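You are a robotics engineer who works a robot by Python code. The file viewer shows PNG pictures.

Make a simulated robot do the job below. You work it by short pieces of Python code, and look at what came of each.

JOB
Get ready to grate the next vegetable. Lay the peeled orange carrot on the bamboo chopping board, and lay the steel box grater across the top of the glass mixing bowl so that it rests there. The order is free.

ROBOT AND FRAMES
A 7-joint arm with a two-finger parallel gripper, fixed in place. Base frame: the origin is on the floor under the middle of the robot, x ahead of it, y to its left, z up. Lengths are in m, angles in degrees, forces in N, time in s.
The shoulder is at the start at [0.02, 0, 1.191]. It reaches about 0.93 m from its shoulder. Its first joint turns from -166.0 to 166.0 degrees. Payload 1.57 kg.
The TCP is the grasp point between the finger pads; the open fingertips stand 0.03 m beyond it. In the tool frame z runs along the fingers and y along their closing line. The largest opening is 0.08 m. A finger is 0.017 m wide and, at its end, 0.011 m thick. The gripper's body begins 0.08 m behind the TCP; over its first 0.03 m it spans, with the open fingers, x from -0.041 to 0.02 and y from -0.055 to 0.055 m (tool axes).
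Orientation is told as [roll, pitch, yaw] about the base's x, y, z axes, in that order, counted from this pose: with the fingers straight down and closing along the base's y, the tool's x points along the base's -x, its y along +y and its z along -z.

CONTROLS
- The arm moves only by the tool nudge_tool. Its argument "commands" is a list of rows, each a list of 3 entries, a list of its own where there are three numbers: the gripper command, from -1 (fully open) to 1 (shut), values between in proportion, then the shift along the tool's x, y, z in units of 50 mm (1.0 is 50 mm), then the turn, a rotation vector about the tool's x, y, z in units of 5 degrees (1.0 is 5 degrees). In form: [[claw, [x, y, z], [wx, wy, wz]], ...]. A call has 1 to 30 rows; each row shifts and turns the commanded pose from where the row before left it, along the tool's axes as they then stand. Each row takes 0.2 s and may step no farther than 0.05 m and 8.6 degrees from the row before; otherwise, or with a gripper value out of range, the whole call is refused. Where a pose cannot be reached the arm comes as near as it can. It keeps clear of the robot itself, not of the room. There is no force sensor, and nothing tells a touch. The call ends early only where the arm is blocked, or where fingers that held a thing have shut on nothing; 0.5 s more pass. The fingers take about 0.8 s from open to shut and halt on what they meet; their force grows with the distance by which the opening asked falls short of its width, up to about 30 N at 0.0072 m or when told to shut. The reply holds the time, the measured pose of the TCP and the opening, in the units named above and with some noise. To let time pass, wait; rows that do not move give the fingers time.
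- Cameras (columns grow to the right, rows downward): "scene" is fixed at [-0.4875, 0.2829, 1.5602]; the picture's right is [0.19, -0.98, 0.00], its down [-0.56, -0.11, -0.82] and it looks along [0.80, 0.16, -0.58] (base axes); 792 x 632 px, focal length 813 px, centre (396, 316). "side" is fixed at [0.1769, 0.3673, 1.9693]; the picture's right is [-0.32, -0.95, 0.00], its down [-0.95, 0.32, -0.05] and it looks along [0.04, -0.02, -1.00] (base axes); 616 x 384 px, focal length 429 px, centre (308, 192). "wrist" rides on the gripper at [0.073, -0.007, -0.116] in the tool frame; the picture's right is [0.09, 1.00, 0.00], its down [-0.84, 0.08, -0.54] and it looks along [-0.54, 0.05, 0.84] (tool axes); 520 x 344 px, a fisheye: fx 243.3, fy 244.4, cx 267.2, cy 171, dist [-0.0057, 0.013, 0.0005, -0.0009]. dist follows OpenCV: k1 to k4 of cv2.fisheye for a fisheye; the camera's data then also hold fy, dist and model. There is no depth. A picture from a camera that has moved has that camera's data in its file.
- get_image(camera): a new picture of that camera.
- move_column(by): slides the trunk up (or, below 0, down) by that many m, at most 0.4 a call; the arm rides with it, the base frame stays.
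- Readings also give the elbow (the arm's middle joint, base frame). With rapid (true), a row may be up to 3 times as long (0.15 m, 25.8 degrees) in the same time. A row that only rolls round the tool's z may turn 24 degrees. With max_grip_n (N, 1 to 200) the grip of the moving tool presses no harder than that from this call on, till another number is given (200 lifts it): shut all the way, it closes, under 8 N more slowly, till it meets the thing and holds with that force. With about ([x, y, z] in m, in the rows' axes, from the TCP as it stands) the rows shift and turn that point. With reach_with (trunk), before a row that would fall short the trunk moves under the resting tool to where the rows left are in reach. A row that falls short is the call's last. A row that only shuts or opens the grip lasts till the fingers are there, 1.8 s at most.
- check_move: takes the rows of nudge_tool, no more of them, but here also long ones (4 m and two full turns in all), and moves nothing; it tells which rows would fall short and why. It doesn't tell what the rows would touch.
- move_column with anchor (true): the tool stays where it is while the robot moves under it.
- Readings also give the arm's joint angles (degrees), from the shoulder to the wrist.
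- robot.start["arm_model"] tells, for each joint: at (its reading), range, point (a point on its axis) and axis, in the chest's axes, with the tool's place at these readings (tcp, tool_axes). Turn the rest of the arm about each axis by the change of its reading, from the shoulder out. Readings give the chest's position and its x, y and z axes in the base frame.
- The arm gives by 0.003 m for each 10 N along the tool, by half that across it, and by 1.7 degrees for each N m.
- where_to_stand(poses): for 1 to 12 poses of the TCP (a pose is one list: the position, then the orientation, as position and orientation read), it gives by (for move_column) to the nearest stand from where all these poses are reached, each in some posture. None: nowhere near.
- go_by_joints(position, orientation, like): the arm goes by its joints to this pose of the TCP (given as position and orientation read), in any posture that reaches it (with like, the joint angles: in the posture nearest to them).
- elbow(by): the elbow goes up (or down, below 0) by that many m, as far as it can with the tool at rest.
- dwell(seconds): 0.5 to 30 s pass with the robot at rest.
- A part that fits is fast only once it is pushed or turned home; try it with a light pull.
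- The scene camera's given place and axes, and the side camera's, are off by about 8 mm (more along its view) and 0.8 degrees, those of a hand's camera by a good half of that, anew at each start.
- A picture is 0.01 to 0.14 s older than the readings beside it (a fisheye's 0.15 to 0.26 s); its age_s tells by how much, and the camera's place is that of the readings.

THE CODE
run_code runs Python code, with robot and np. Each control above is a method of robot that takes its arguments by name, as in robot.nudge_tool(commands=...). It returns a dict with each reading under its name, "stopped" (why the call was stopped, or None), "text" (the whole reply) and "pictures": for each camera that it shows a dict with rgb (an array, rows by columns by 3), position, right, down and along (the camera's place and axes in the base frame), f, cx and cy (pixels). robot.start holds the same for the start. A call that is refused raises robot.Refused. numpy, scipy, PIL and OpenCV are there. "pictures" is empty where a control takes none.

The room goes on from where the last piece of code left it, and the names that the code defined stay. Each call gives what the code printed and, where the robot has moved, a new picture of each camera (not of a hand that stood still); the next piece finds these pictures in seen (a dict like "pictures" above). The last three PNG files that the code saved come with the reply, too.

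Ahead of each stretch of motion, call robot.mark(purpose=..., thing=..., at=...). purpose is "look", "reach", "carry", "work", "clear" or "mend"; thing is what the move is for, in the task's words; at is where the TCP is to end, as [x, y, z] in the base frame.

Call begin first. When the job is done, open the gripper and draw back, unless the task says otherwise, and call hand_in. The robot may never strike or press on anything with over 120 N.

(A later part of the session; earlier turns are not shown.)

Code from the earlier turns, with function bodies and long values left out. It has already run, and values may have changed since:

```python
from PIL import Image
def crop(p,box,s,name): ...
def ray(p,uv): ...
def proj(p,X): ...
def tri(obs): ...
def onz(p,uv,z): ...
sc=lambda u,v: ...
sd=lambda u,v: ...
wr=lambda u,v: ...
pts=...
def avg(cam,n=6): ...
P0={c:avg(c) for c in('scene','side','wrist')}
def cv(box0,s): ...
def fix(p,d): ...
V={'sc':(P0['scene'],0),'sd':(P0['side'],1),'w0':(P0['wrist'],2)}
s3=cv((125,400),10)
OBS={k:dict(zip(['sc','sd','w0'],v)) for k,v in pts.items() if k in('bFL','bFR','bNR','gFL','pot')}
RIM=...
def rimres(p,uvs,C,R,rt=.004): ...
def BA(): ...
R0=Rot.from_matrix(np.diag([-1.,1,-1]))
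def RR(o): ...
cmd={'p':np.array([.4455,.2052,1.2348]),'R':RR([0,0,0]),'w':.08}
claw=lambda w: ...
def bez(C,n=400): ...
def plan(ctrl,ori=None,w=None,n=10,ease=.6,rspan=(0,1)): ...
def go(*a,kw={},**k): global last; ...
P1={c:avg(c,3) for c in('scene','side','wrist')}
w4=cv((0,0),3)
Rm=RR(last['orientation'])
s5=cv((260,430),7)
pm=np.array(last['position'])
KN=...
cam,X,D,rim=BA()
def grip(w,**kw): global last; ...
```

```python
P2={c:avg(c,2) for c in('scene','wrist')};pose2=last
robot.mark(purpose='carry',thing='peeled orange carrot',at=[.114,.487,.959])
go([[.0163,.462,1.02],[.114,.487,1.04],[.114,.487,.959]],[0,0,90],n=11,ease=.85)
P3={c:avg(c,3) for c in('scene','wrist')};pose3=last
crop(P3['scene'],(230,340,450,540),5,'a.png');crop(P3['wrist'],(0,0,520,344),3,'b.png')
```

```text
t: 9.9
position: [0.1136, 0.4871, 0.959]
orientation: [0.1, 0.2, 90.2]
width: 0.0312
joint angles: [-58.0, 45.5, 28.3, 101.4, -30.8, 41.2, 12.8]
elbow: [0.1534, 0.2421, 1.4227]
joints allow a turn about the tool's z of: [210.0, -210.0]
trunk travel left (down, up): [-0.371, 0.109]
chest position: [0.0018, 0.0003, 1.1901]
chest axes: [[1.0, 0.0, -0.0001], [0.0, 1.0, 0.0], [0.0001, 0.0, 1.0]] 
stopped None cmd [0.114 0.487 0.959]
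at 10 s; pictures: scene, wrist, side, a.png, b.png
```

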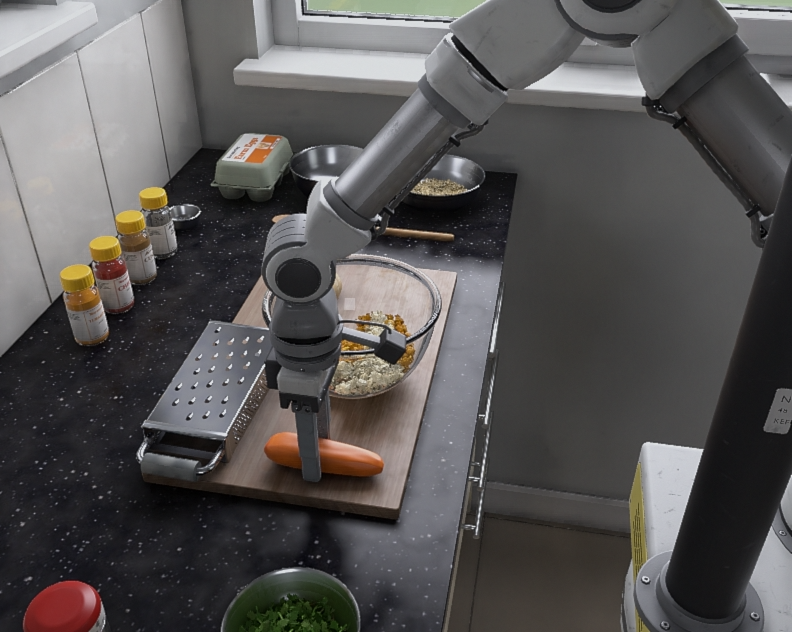

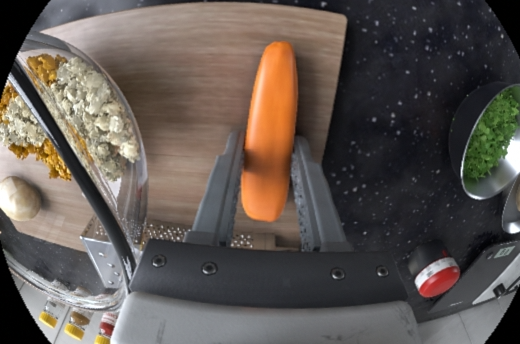

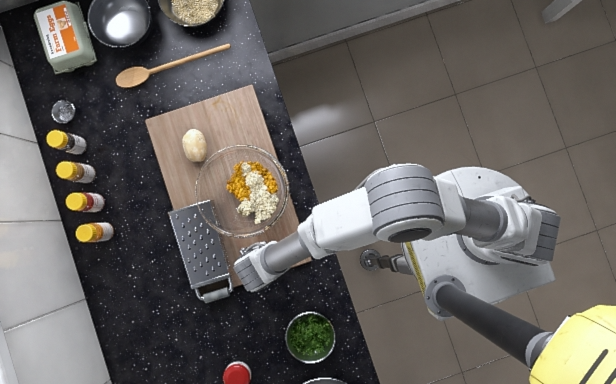

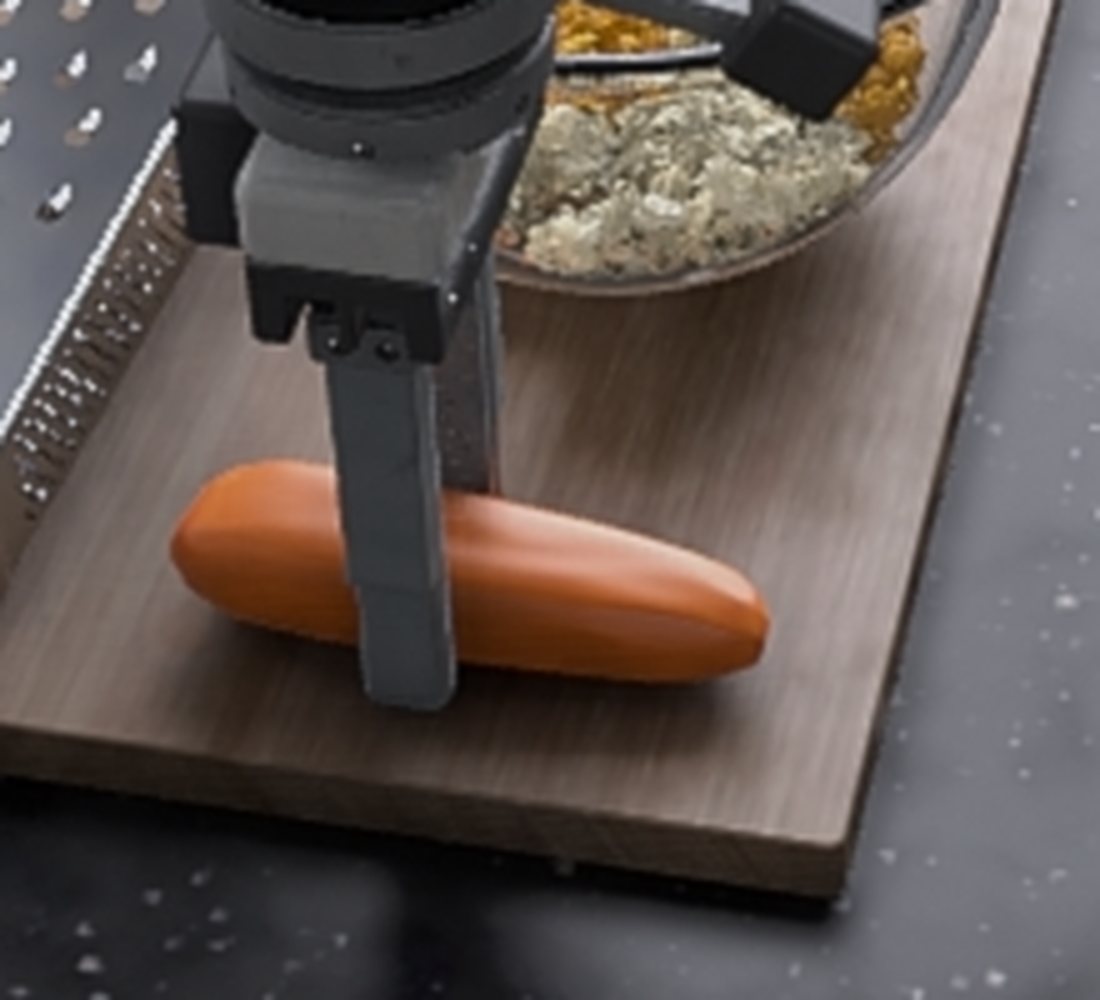

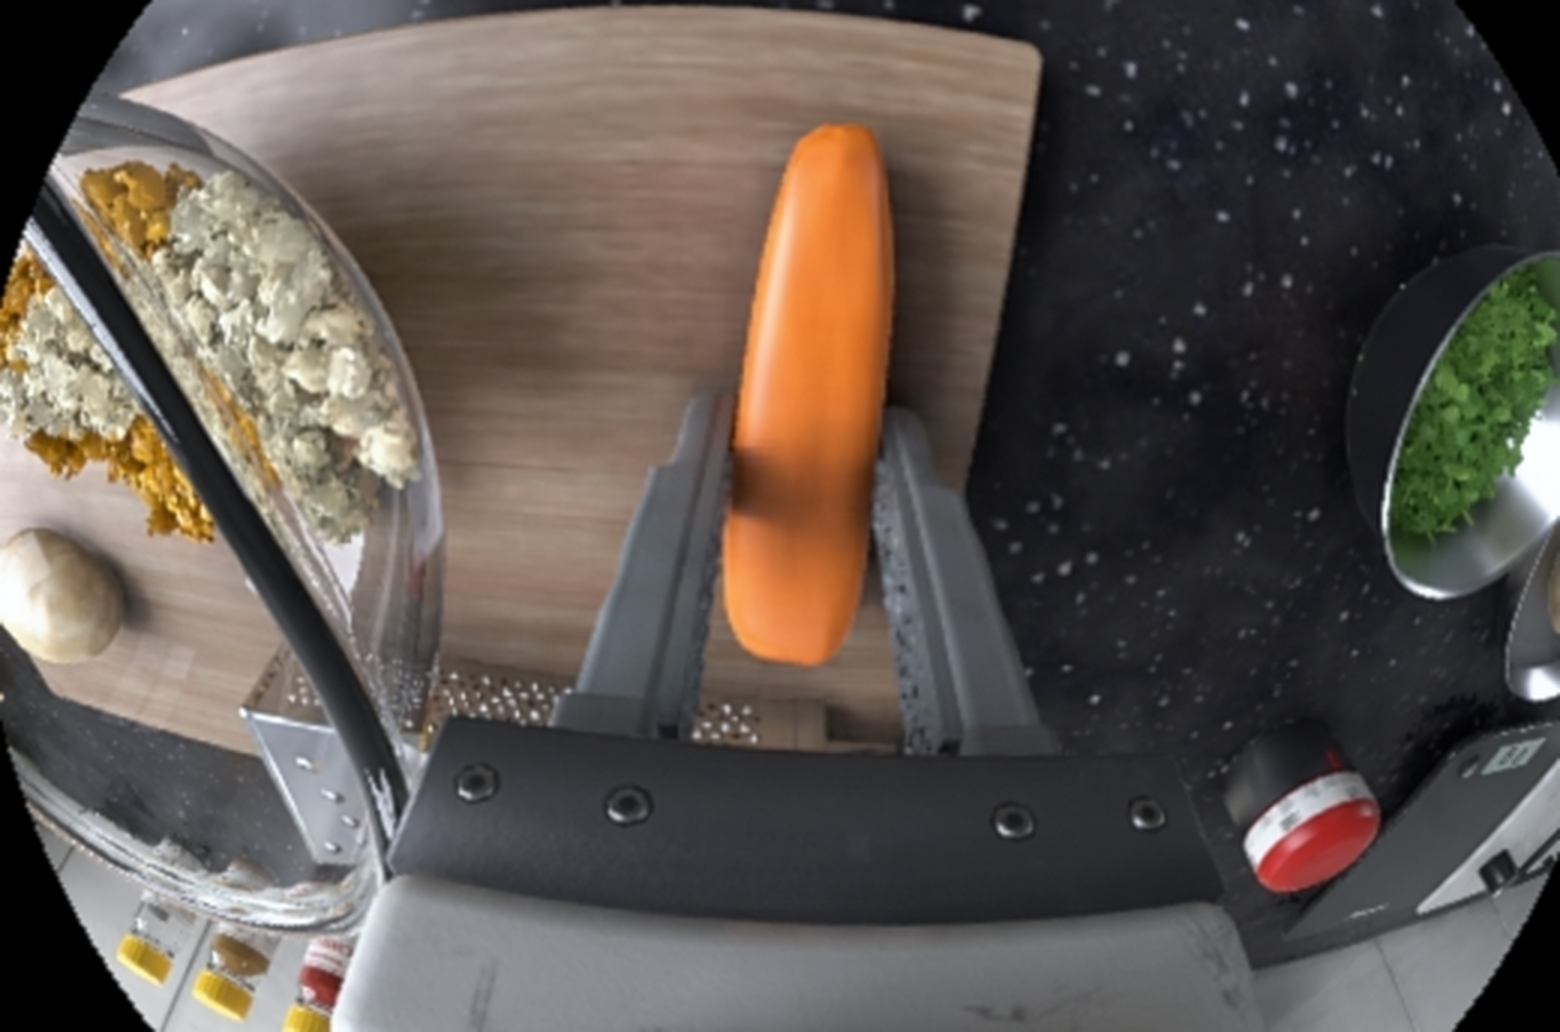

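```python
robot.mark(purpose='clear',thing='peeled orange carrot',at=[.114,.487,.959])
grip(.047)
robot.mark(purpose='reach',thing='steel box grater',at=[.067,.630,.959])
rows,new=plan([[.114,.487,1.06],[.10,.50,1.07],[.067,.630,1.07],[.067,.630,1.008]],[0,0,88],.031,n=11,ease=.7)
for i,r in enumerate(rows): r[0]=claw(.047 if i<5 else .031)
last=robot.nudge_tool(commands=rows);cmd.update(new);print(last['text'])
P4={c:avg(c,4) for c in('scene','wrist','side')};pose4=last
crop(P4['scene'],(100,340,260,500),7,'a.png');crop(P4['wrist'],(0,0,520,344),3,'b.png');crop(P4['wrist'],(190,30,340,190),7,'c.png')
```

```text
10.5 [0.1134, 0.4872, 0.9591] [0.1, 0.2, 90.2] 0.047 None
t: 13.2
position: [0.0672, 0.6286, 1.0084]
orientation: [-0.2, -0.2, 88.0]
width: 0.0322
joint angles: [-71.5, 58.6, 29.1, 63.2, -27.6, 64.4, 12.3]
elbow: [0.1068, 0.3103, 1.3517]
joints allow a turn about the tool's z of: [190.0, -200.0]
trunk travel left (down, up): [-0.371, 0.109]
chest position: [0.0017, 0.0003, 1.1901]
chest axes: [[1.0, 0.0, 0.0], [0.0, 1.0, 0.0001], [0.0, -0.0001, 1.0]]
at 13 s; pictures: scene, wrist, side, a.png, b.png, c.png
```

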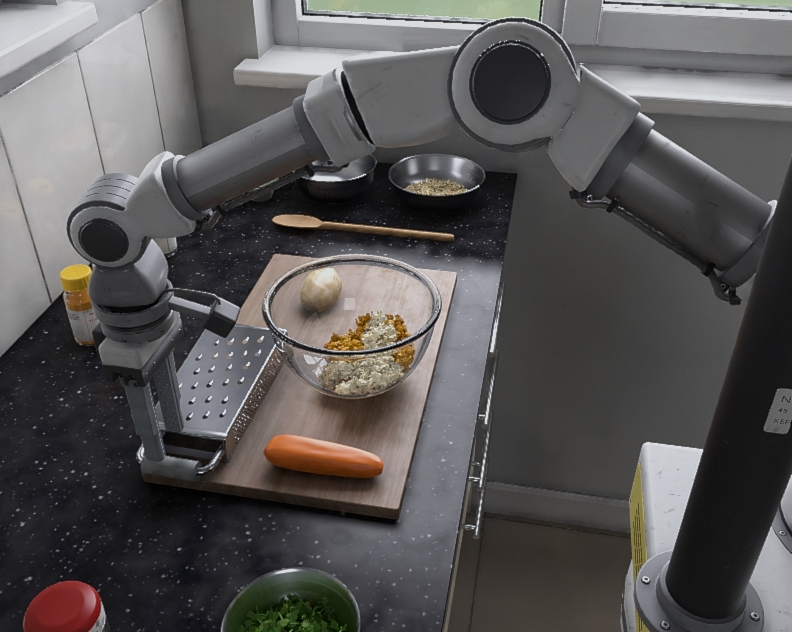

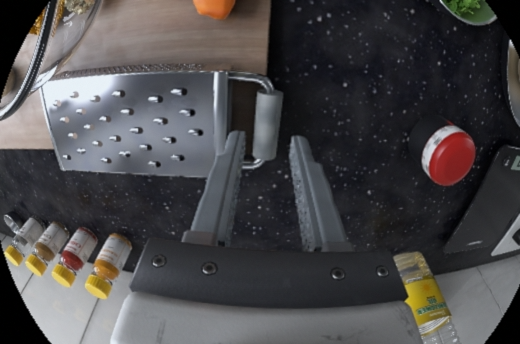

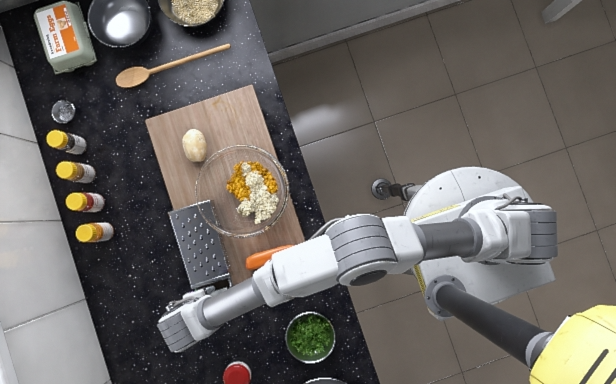

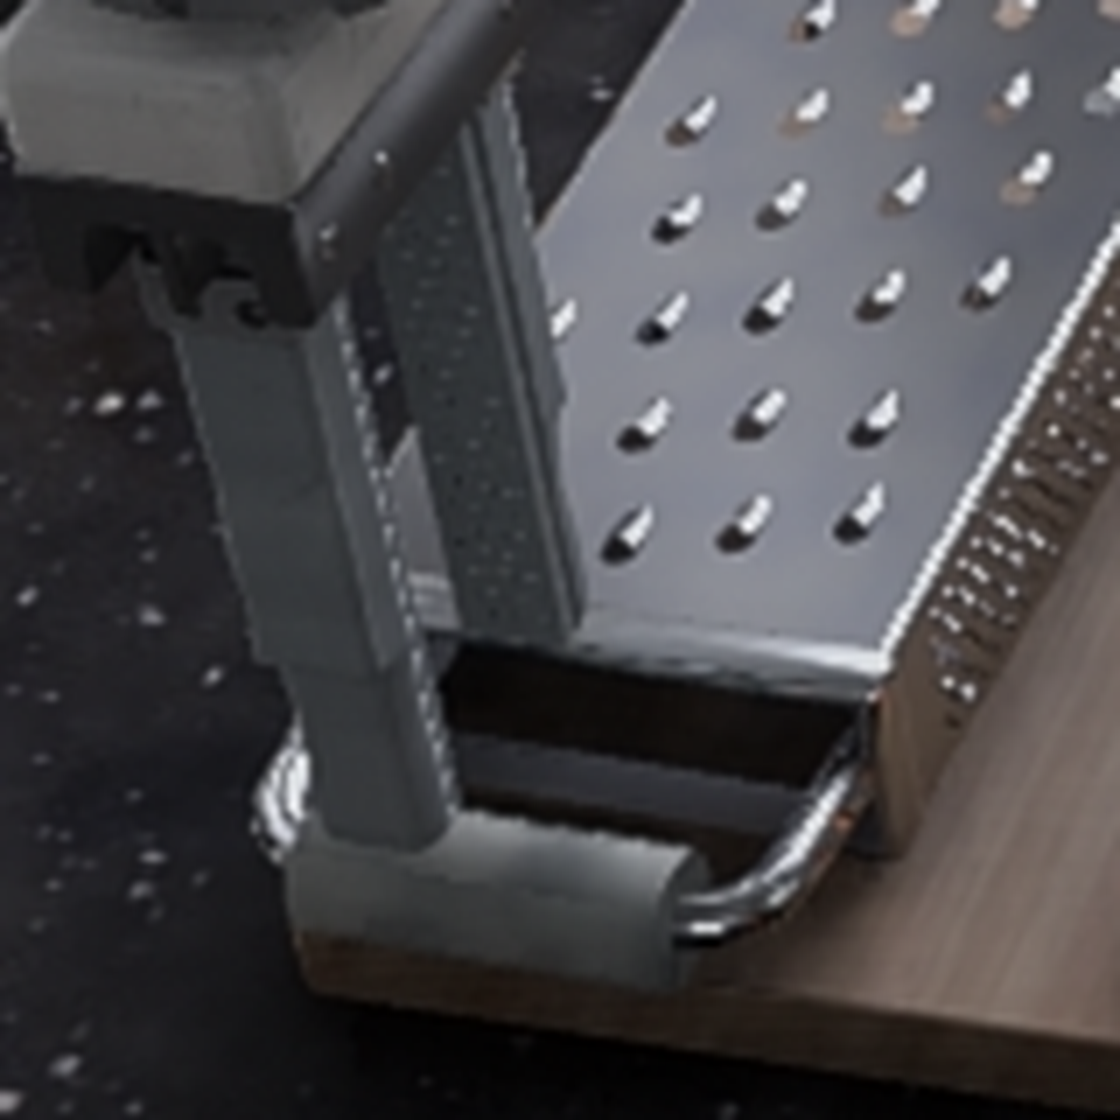

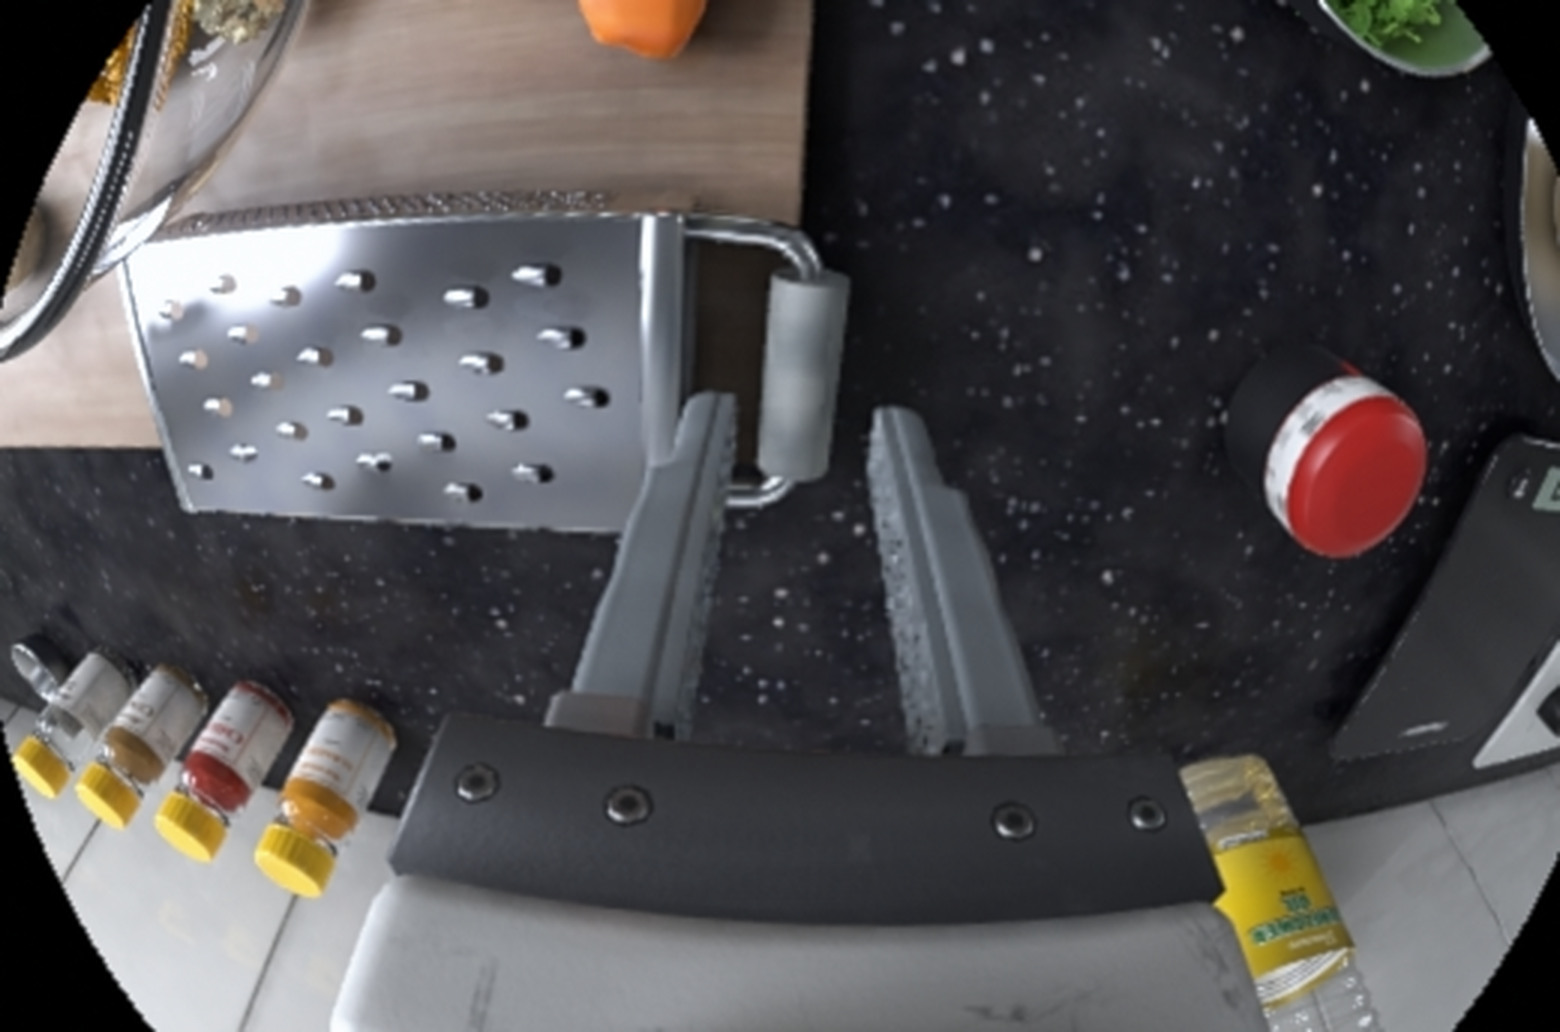

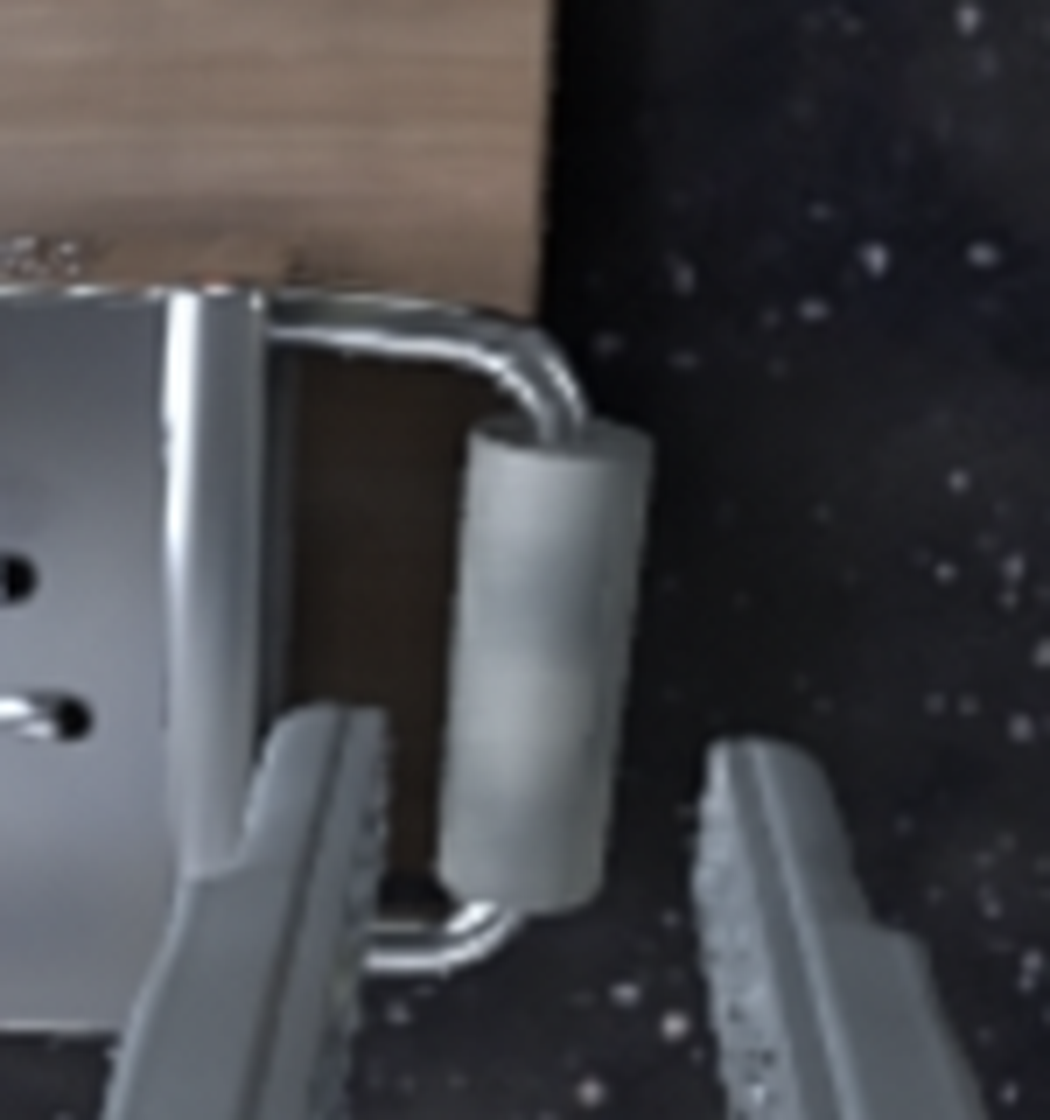

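```python
w5=cv((190,30),7);s6=cv((100,340),7);s7=cv((230,340),5)
V['w3']=(P3['wrist'],2);V['w4']=(P4['wrist'],2)
OBS['bNR']['w3']=w4(1041,48);OBS['gFR']['w3']=w4(241,710);OBS['gFL']['w3']=w4(314,862)
OBS['gFL']['w4']=w4(186,511);OBS['gNR']['w4']=w5(263,288)
OBS['h1']['w4']=w4(597,397);OBS['h2']['w4']=w4(573,337);OBS['h3']['w4']=w4(549,274)
OBS['cap4']['w4']=w4(290,873);OBS['cap3']['w4']=w4(184,840)
OBS['hR']={'sc':s3(718,712),'w4':w5(562,437),'w1':w4(716,690)}
OBS['handle']['w4']=w5(539,680)
OBS['gNRlow']={'sc':s3(1030,622),'w3':w4(826,703),'w1':w4(636,634)}
R4=RR(pose4['orientation']);p4=np.array(pose4['position']);h=pose4['width']/2
KN+=[('sc',p4+R4.apply([0,h+.011,.03]),s6(372,845),.8),('sc',p4+R4.apply([0,-h,.03]),s6(515,638),.8),
 ('w4',p4+R4.apply([.007,h,.03]),w5(712,742),1.5),('w4',p4+R4.apply([.007,-h,.03]),w5(388,708),1.5)]
RIM['w4']=[w4(*a) for a in[(166,20),(150,120),(115,220),(75,305),(20,352)]]
del OBS['handle']['w4']
cam,X,D,rim=BA()
zh=X['hR'][2]
for a,b in[((467,470),(650,470)),((452,670),(630,680)),((439,860),(604,875))]:
    A,B=onz(cam['w4'],w5(*a),zh),onz(cam['w4'],w5(*b),zh);print(A,B,(A+B)/2,np.linalg.norm(A-B))
for a in[(263,300),(256,500),(252,720)]:print(onz(cam['w4'],w5(*a),X['gNR'][2]))
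print('left edge',onz(cam['w4'],w4(615,532),X['gNR'][2]),onz(cam['w4'],w4(186,511),X['gFL'][2]))
```

```text
res bFL w1 [1.3919 0.3274]
  res bNR w1 [-1.7793  1.2086]
  res gFL w1 [-1.5118 -1.9329]
  res gFL w3 [6.3352 1.161 ]
  res gFR sd [-1.1304  1.2105]
  res gNR sd [1.0078 0.7204]
  res gNR w1 [-1.5043  0.1577]
  res spoonT sd [0.1058 1.8906]
  res egg w0 [ 1.5716 -0.1226]
  known sc [-0.7624 -0.2084]
  known sc [-1.0937 -0.3559]
  known sd [ 0.931  -0.3612]
  known w0 [-0.8588  0.1661]
  known w0 [1.8164 1.1348]
  known sc [0.5487 0.3158]
  known sc [0.1411 0.2714]
  known w1 [-0.9167  0.797 ]
  known w1 [1.2304 1.6572]
  known sc [ 0.842  -0.4445]
  known sc [-0.1977 -0.3363]
  known w4 [-0.4397 -1.0793]
  known w4 [0.7215 0.1064]
  rim sc [ 0.2 -0.3 -1.1 -0.8 -0.4 -0.1 -0.3 -1.   0.3  0.3 -0.5 -1.  -1.4 -0.7
  0.   0.5]
  rim sd [ 0.1 -0.1  0.2 -0.3  0.4  0.5  0.7  0.9  0.4 -0.2  0.5  0.4  1.  -0.5
 -0.1]
  rim w0 [-0.   0.9  0.8 -0.7 -0.2  0.7  0.2  0. ]
  rim w1 [ 2.   0.6 -1.5 -1.6 -1.1  0.7  0.5 -2.1]
  rim w4 [-2.1  0.8  0.1  0.8 -1.2]
[[-0.0005  0.0017  0.0103  0.0042  0.0021  0.0028]
 [ 0.0035 -0.0037 -0.0059  0.0062  0.0008 -0.0003]
 [ 0.0002  0.0019 -0.012  -0.0007 -0.0018  0.004 ]]
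rim [0.277  0.4838 1.0303 0.0992] [0.0009 0.0006 0.001  0.0003]
bFL [0.5326 0.6695 0.9241] [0.0018 0.0014 0.0012]
bFR [0.5318 0.3909 0.9241] [0.0014 0.0011 0.0011]
bNR [0.072  0.3902 0.9239] [0.0006 0.0006 0.0011]
gFL [0.2925 0.673  0.9663] [0.0013 0.0011 0.0015]
pot [0.4291 0.569  0.9392] [0.0029 0.0021 0.0029]
gFR [0.2856 0.572  0.9692] [0.0013 0.0013 0.0013]
gNL [0.1035 0.677  0.9578] [0.0015 0.0012 0.0018]
gNR [0.0994 0.5819 0.9584] [0.0007 0.0007 0.0013]
handle [0.0696 0.6315 0.9392] [0.0016 0.0012 0.002 ]
spoonE [0.6452 0.4103 0.9182] [0.0029 0.0014 0.0025]
spoonT [0.6463 0.7119 0.919 ] [0.0037 0.0019 0.0029]
cap1 [0.5276 0.8494 1.0123] [0.0019 0.0017 0.002 ]
cap2 [0.452  0.8499 1.0124] [0.002  0.0017 0.0018]
cap3 [0.3773 0.85   1.0123] [0.0018 0.0016 0.0016]
cap4 [0.3024 0.85   1.0118] [0.0016 0.0016 0.0015]
stain [0.1074 0.5363 0.9241] [0.0011 0.0008 0.0013]
egg [0.7237 0.7484 0.9816] [0.0032 0.002  0.0028]
h1 [0.1233 0.6317 0.9595] [0.0009 0.0009 0.0015]
h2 [0.1287 0.6146 0.9597] [0.0009 0.0008 0.0016]
h3 [0.1339 0.5973 0.9601] [0.0009 0.0008 0.0016]
car [0.0159 0.4535 0.923 ] [0.0031 0.0018 0.0044]
bNRlow [0.0689 0.3911 0.9107] [0.0011 0.0007 0.002 ]
hR [0.0667 0.6014 0.9424] [0.0007 0.0007 0.0014]
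gNRlow [0.0991 0.5813 0.9271] [0.0008 0.0008 0.0011]
[0.0778 0.606  0.9424] [0.0565 0.6048 0.9424] [0.0672 0.6054 0.9424] 0.021351072365433047
[0.0788 0.6315 0.9424] [0.0569 0.6316 0.9424] [0.0678 0.6315 0.9424] 0.02189069640213607
[0.0797 0.6581 0.9424] [0.0582 0.6591 0.9424] [0.0689 0.6586 0.9424] 0.021585244589161175
[0.0993 0.5834 0.9584]
[0.1001 0.6056 0.9584]
[0.101  0.632  0.9584]
left edge [0.1221 0.6765 0.9584] [0.2939 0.6731 0.9663]
at 13 s; pictures: none, as the robot has not moved
```

```python
robot.mark(purpose='reach',thing='steel box grater',at=[.0673,.6315,.9585])
go([[.0673,.6315,.9585]],n=4,ease=.7)
if last['stopped'] is None and np.linalg.norm(np.array(last['position'])-cmd['p'])<.003:
    grip(0,max_grip_n=200)
P5={c:avg(c,4) for c in('scene','wrist','side')};pose5=last
crop(P5['scene'],(100,300,320,520),5,'a.png');crop(P5['wrist'],(0,0,520,344),3,'b.png')
```

```text
t: 14.4
position: [0.067, 0.6307, 0.9585]
orientation: [-0.2, -0.2, 88.0]
width: 0.0322
joint angles: [-72.1, 62.9, 27.6, 63.1, -28.6, 60.1, 12.7]
elbow: [0.1093, 0.3232, 1.329]
joints allow a turn about the tool's z of: [190.0, -200.0]
trunk travel left (down, up): [-0.371, 0.109]
chest position: [0.0017, 0.0003, 1.1901]
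chest axes: [[1.0, 0.0, 0.0], [0.0, 1.0, 0.0], [0.0, 0.0, 1.0]] 
stopped None cmd [0.0673 0.6315 0.9585]
15.0 [0.067, 0.6299, 0.9597] [-0.2, -0.2, 88.0] 0.0203 None
at 15 s; pictures: scene, wrist, side, a.png, b.png
```

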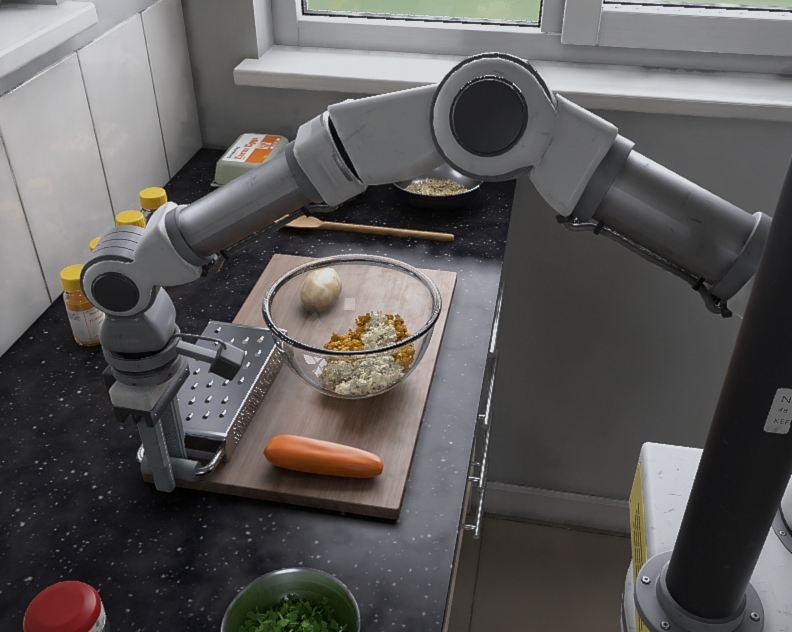

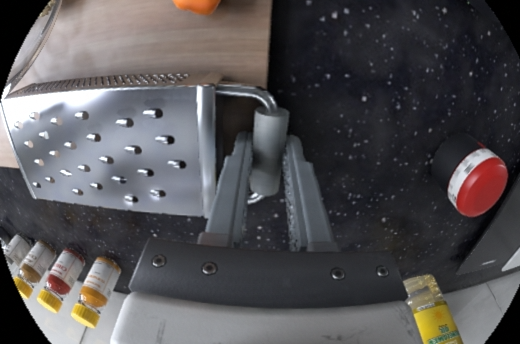

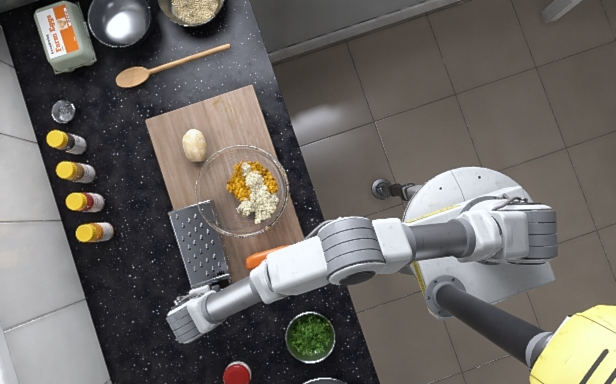

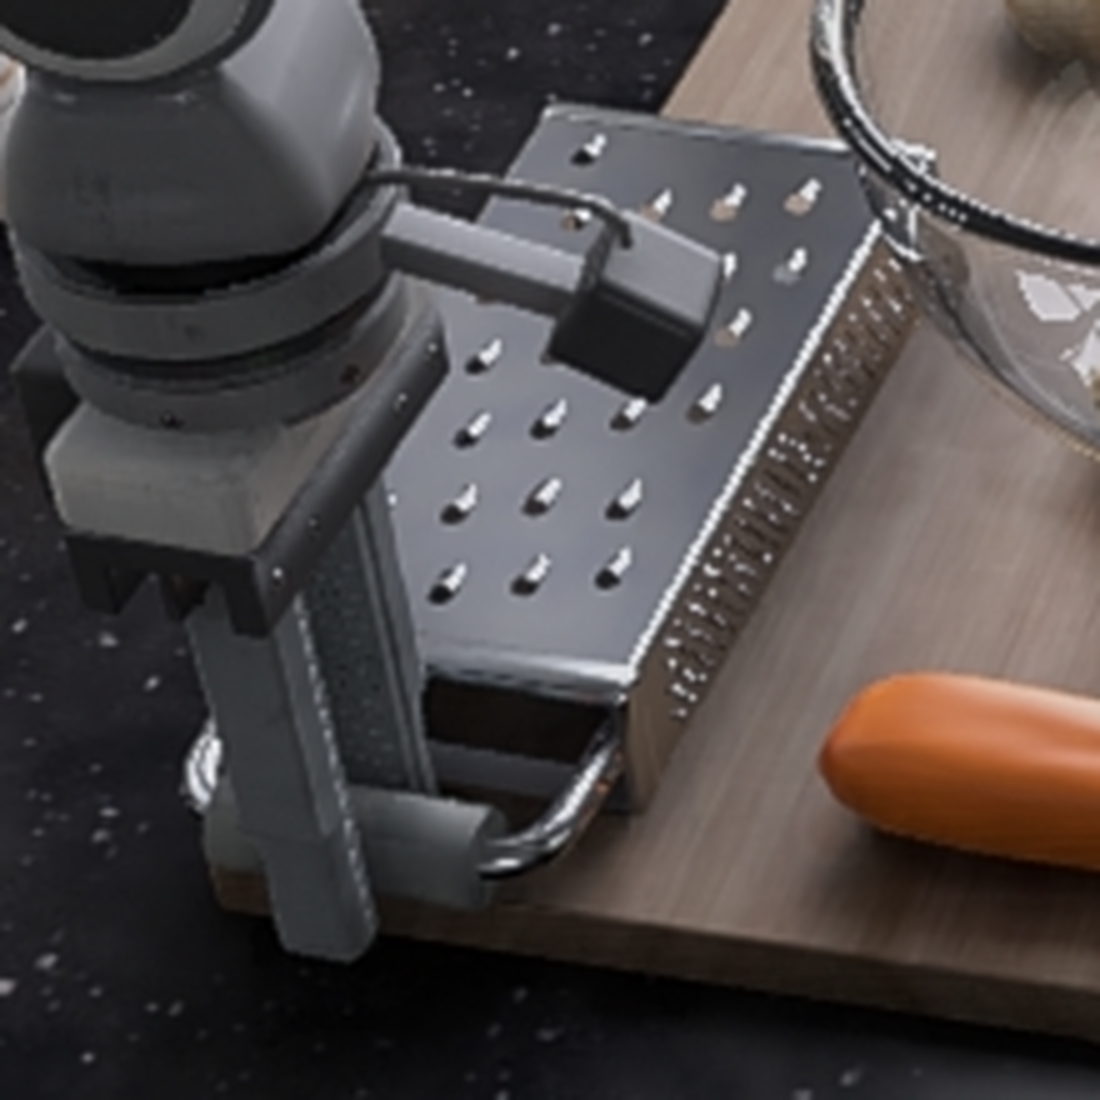

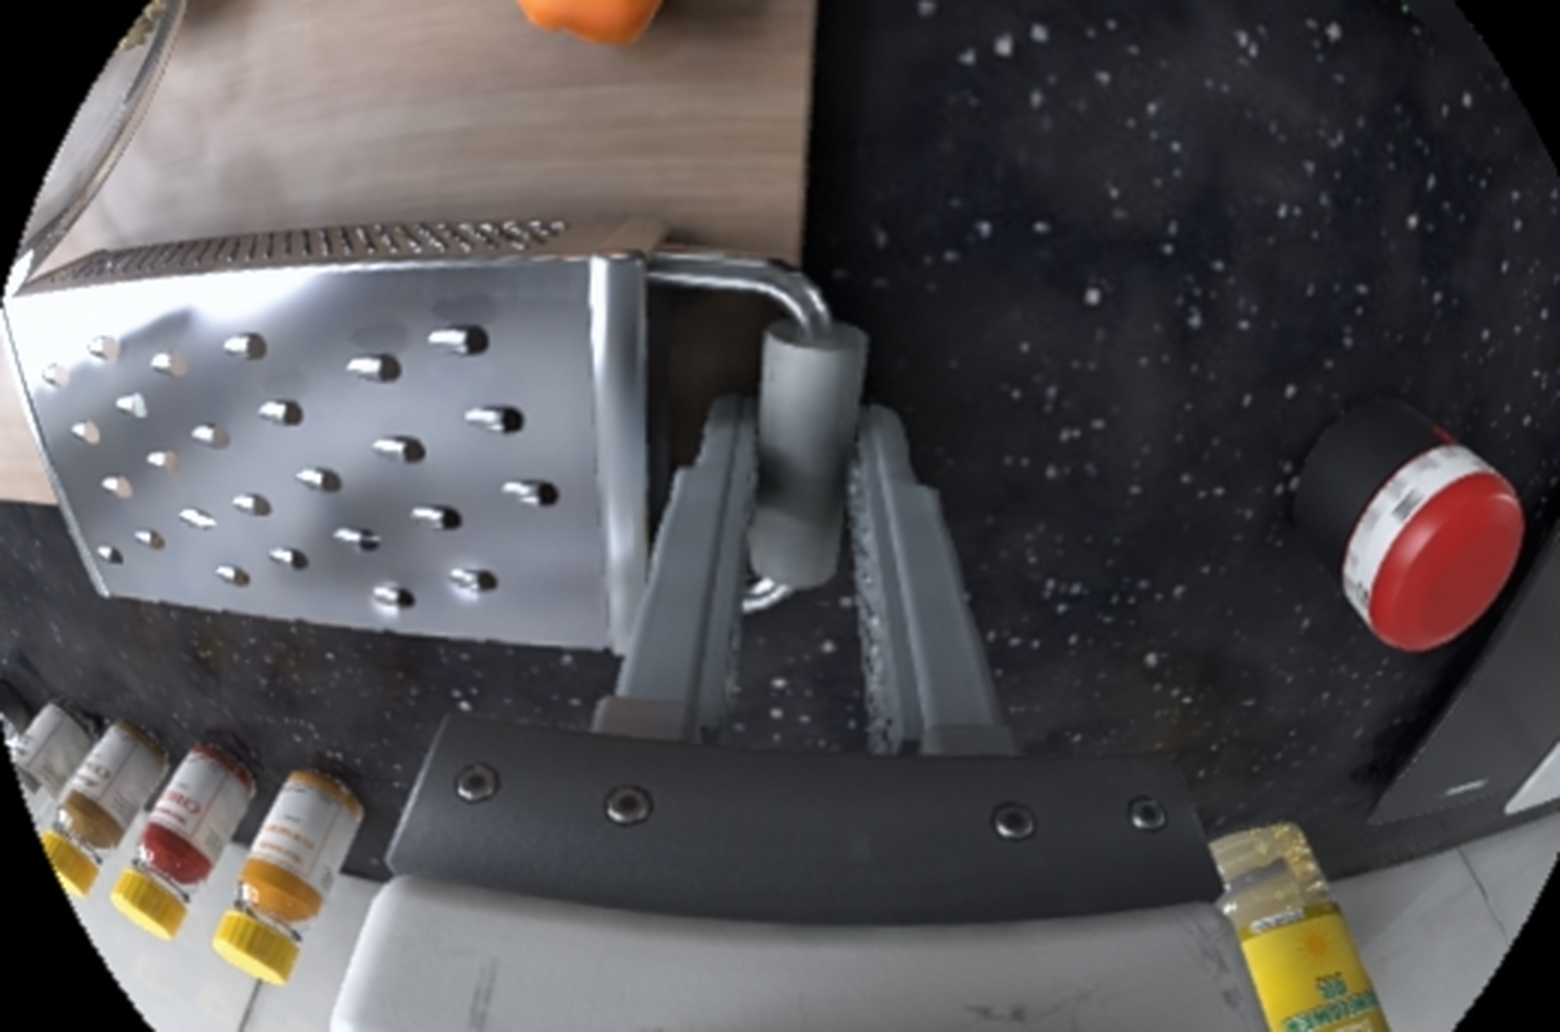

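```python
robot.mark(purpose='carry',thing='steel box grater',at=[.15,.484,1.07])
go([[.065,.638,.968],[.063,.640,.988]],[0,0,92.5],n=5,ease=.7,rspan=(0,.9))
P6={c:avg(c,3) for c in('scene','wrist','side')};pose6=last
crop(P6['scene'],(80,280,320,520),5,'a.png');crop(P6['wrist'],(0,0,520,344),3,'b.png')
```

```text
t: 16.4
position: [0.0609, 0.6402, 0.988]
orientation: [-0.2, -0.2, 92.6]
width: 0.0214
joint angles: [-71.8, 62.3, 30.8, 60.0, -30.3, 64.6, 8.6]
elbow: [0.1079, 0.3201, 1.3306]
joints allow a turn about the tool's z of: [190.0, -190.0]
trunk travel left (down, up): [-0.371, 0.109]
chest position: [0.0016, 0.0002, 1.1902]
chest axes: [[1.0, 0.0, 0.0001], [0.0, 1.0, 0.0001], [-0.0001, -0.0001, 1.0]] 
stopped None cmd [0.063 0.64  0.988]
at 17 s; pictures: scene, wrist, side, a.png, b.png
```

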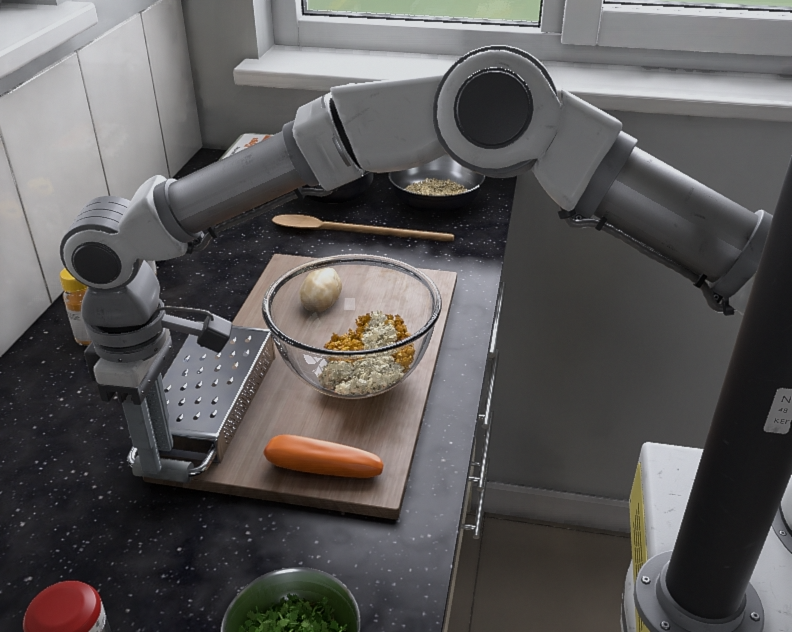

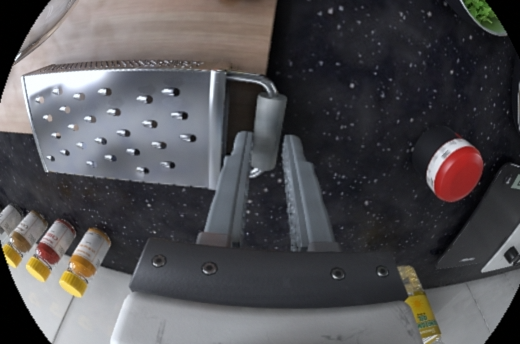

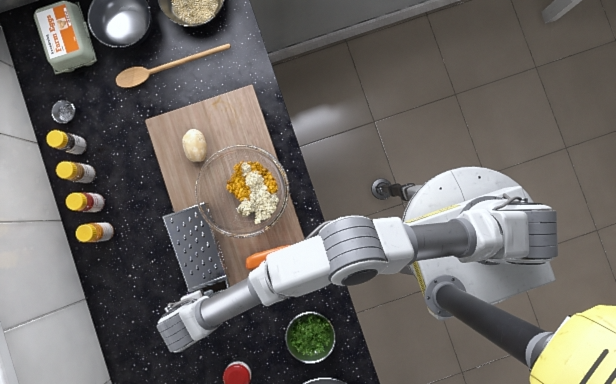

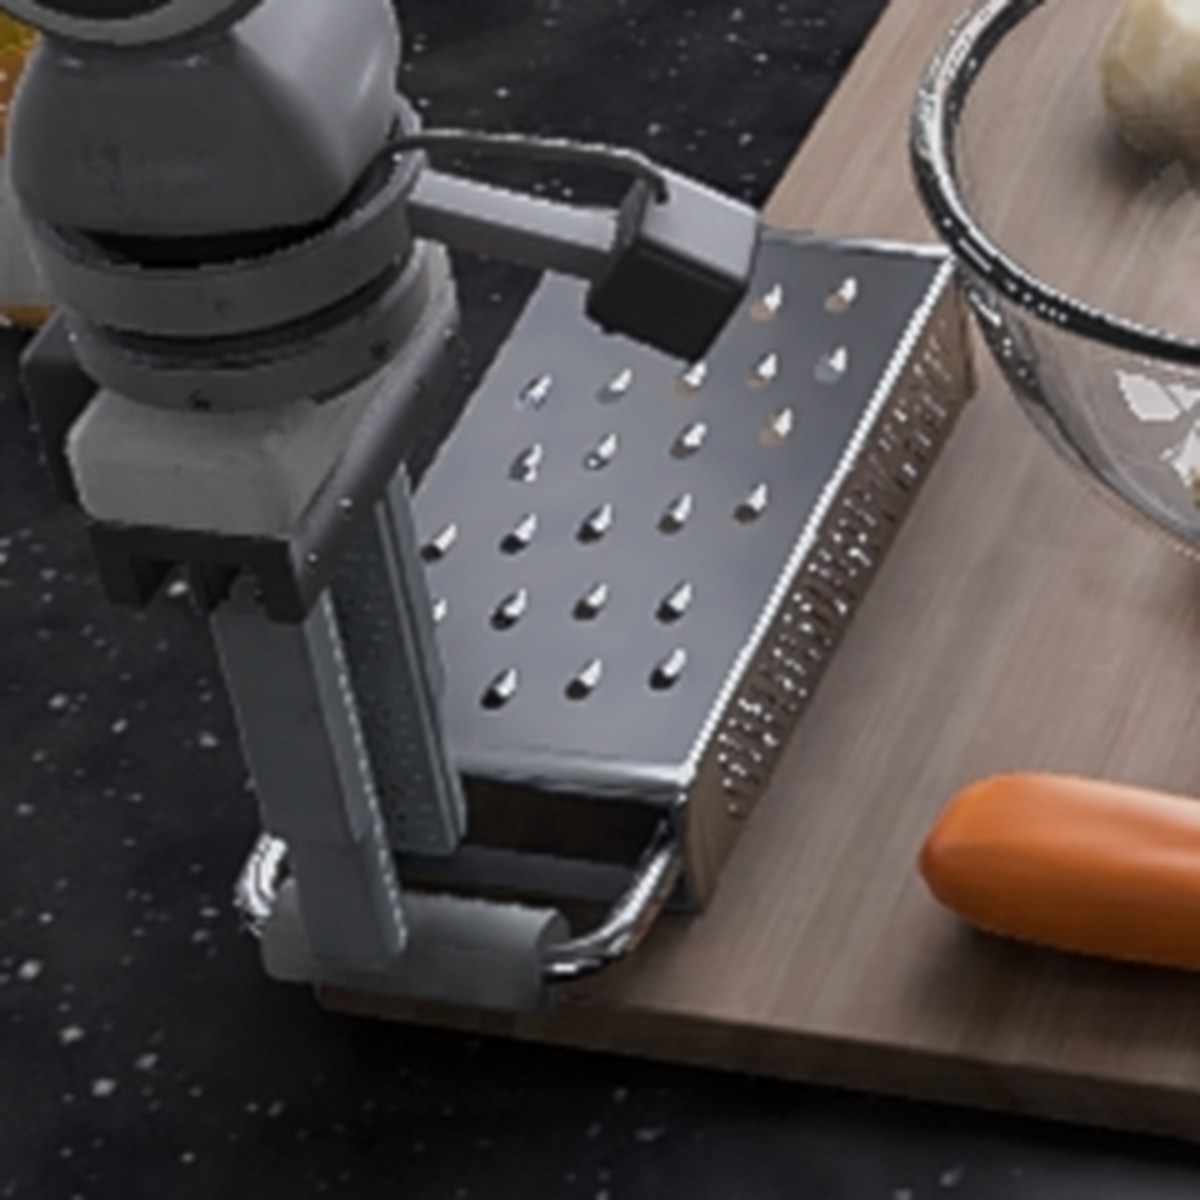

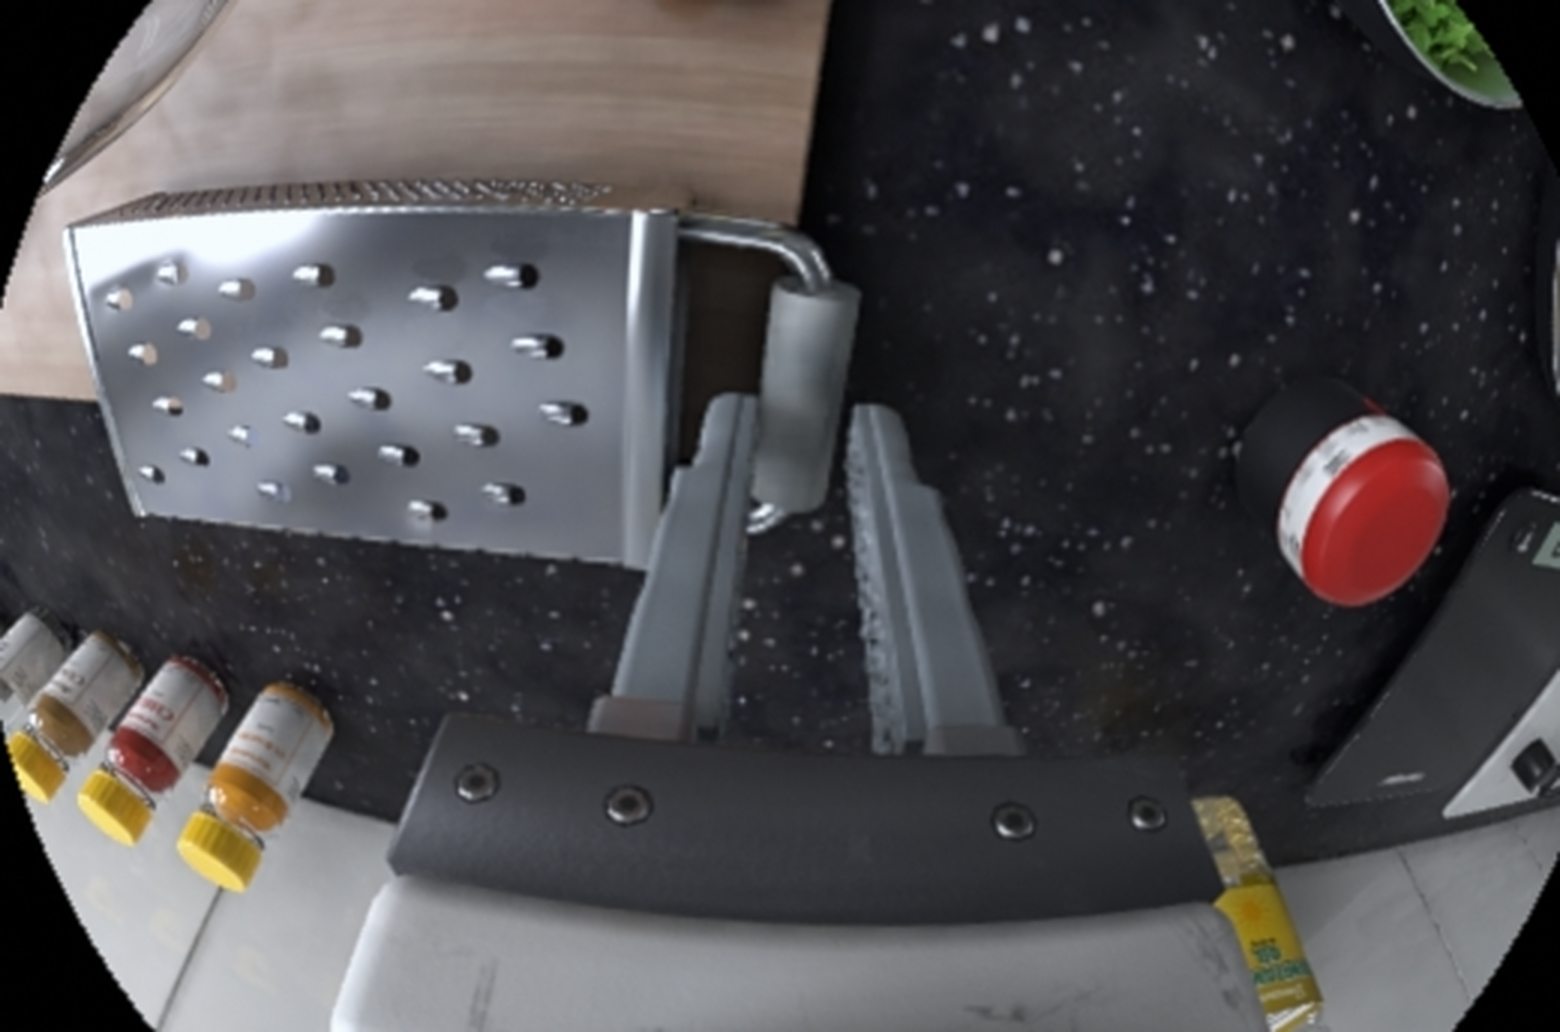

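```python
print(cmd, claw(cmd['w']))
P7={c:avg(c,3) for c in('scene','wrist','side')}
crop(P7['scene'],(110,400,240,500),9,'a.png')
im=Image.new('RGB',(1500,900))
for i,p in enumerate((P5,P6,P7)): im.paste(Image.fromarray(p['wrist']['rgb']).crop((218,70,318,250)).resize((500,900),Image.LANCZOS),(500*i,0))
im.save('b.png')
print(pose5['text']);print(pose6['text'])
c6=fix(P6['wrist'],D[2]);s8=cv((80,280),5)
print('hR',tri([(cam['sc'],s8(548,958)),(c6,w4(817,287))]))
print('gNR',tri([(cam['sc'],s8(683,800)),(c6,w4(677,210))]))
print('gFR',tri([(cam['sc'],s8(955,247)),(c6,w4(66,226))]))
```

```text
{'p': array([0.063, 0.64 , 0.988]), 'R': Rotation.from_matrix(array([[ 0.0436, -0.999 ,  0.    ],
                            [-0.999 , -0.0436,  0.    ],
                            [-0.    ,  0.    , -1.    ]])), 'w': 0} 1.0
t: 15.0
position: [0.067, 0.6299, 0.9597]
orientation: [-0.2, -0.2, 88.0]
width: 0.0203
joint angles: [-72.2, 62.9, 27.5, 63.2, -28.6, 60.0, 12.8]
elbow: [0.1047, 0.3229, 1.3289]
joints allow a turn about the tool's z of: [190.0, -200.0]
trunk travel left (down, up): [-0.371, 0.109]
chest position: [0.0017, 0.0003, 1.1901]
chest axes: [[1.0, 0.0, 0.0], [0.0, 1.0, 0.0], [0.0, 0.0, 1.0]]
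t: 16.4
position: [0.0609, 0.6402, 0.988]
orientation: [-0.2, -0.2, 92.6]
width: 0.0214
joint angles: [-71.8, 62.3, 30.8, 60.0, -30.3, 64.6, 8.6]
elbow: [0.1079, 0.3201, 1.3306]
joints allow a turn about the tool's z of: [190.0, -190.0]
trunk travel left (down, up): [-0.371, 0.109]
chest position: [0.0016, 0.0002, 1.1902]
chest axes: [[1.0, 0.0, 0.0001], [0.0, 1.0, 0.0001], [-0.0001, -0.0001, 1.0]]
hR (array([0.0642, 0.6084, 0.9427]), [0.0004, 0.0004])
gNR (array([0.0973, 0.5899, 0.9594]), [0.0006, 0.0006])
gFR (array([0.2795, 0.5881, 0.9724]), [0.001, 0.001])
at 17 s; pictures: a.png, b.png
```

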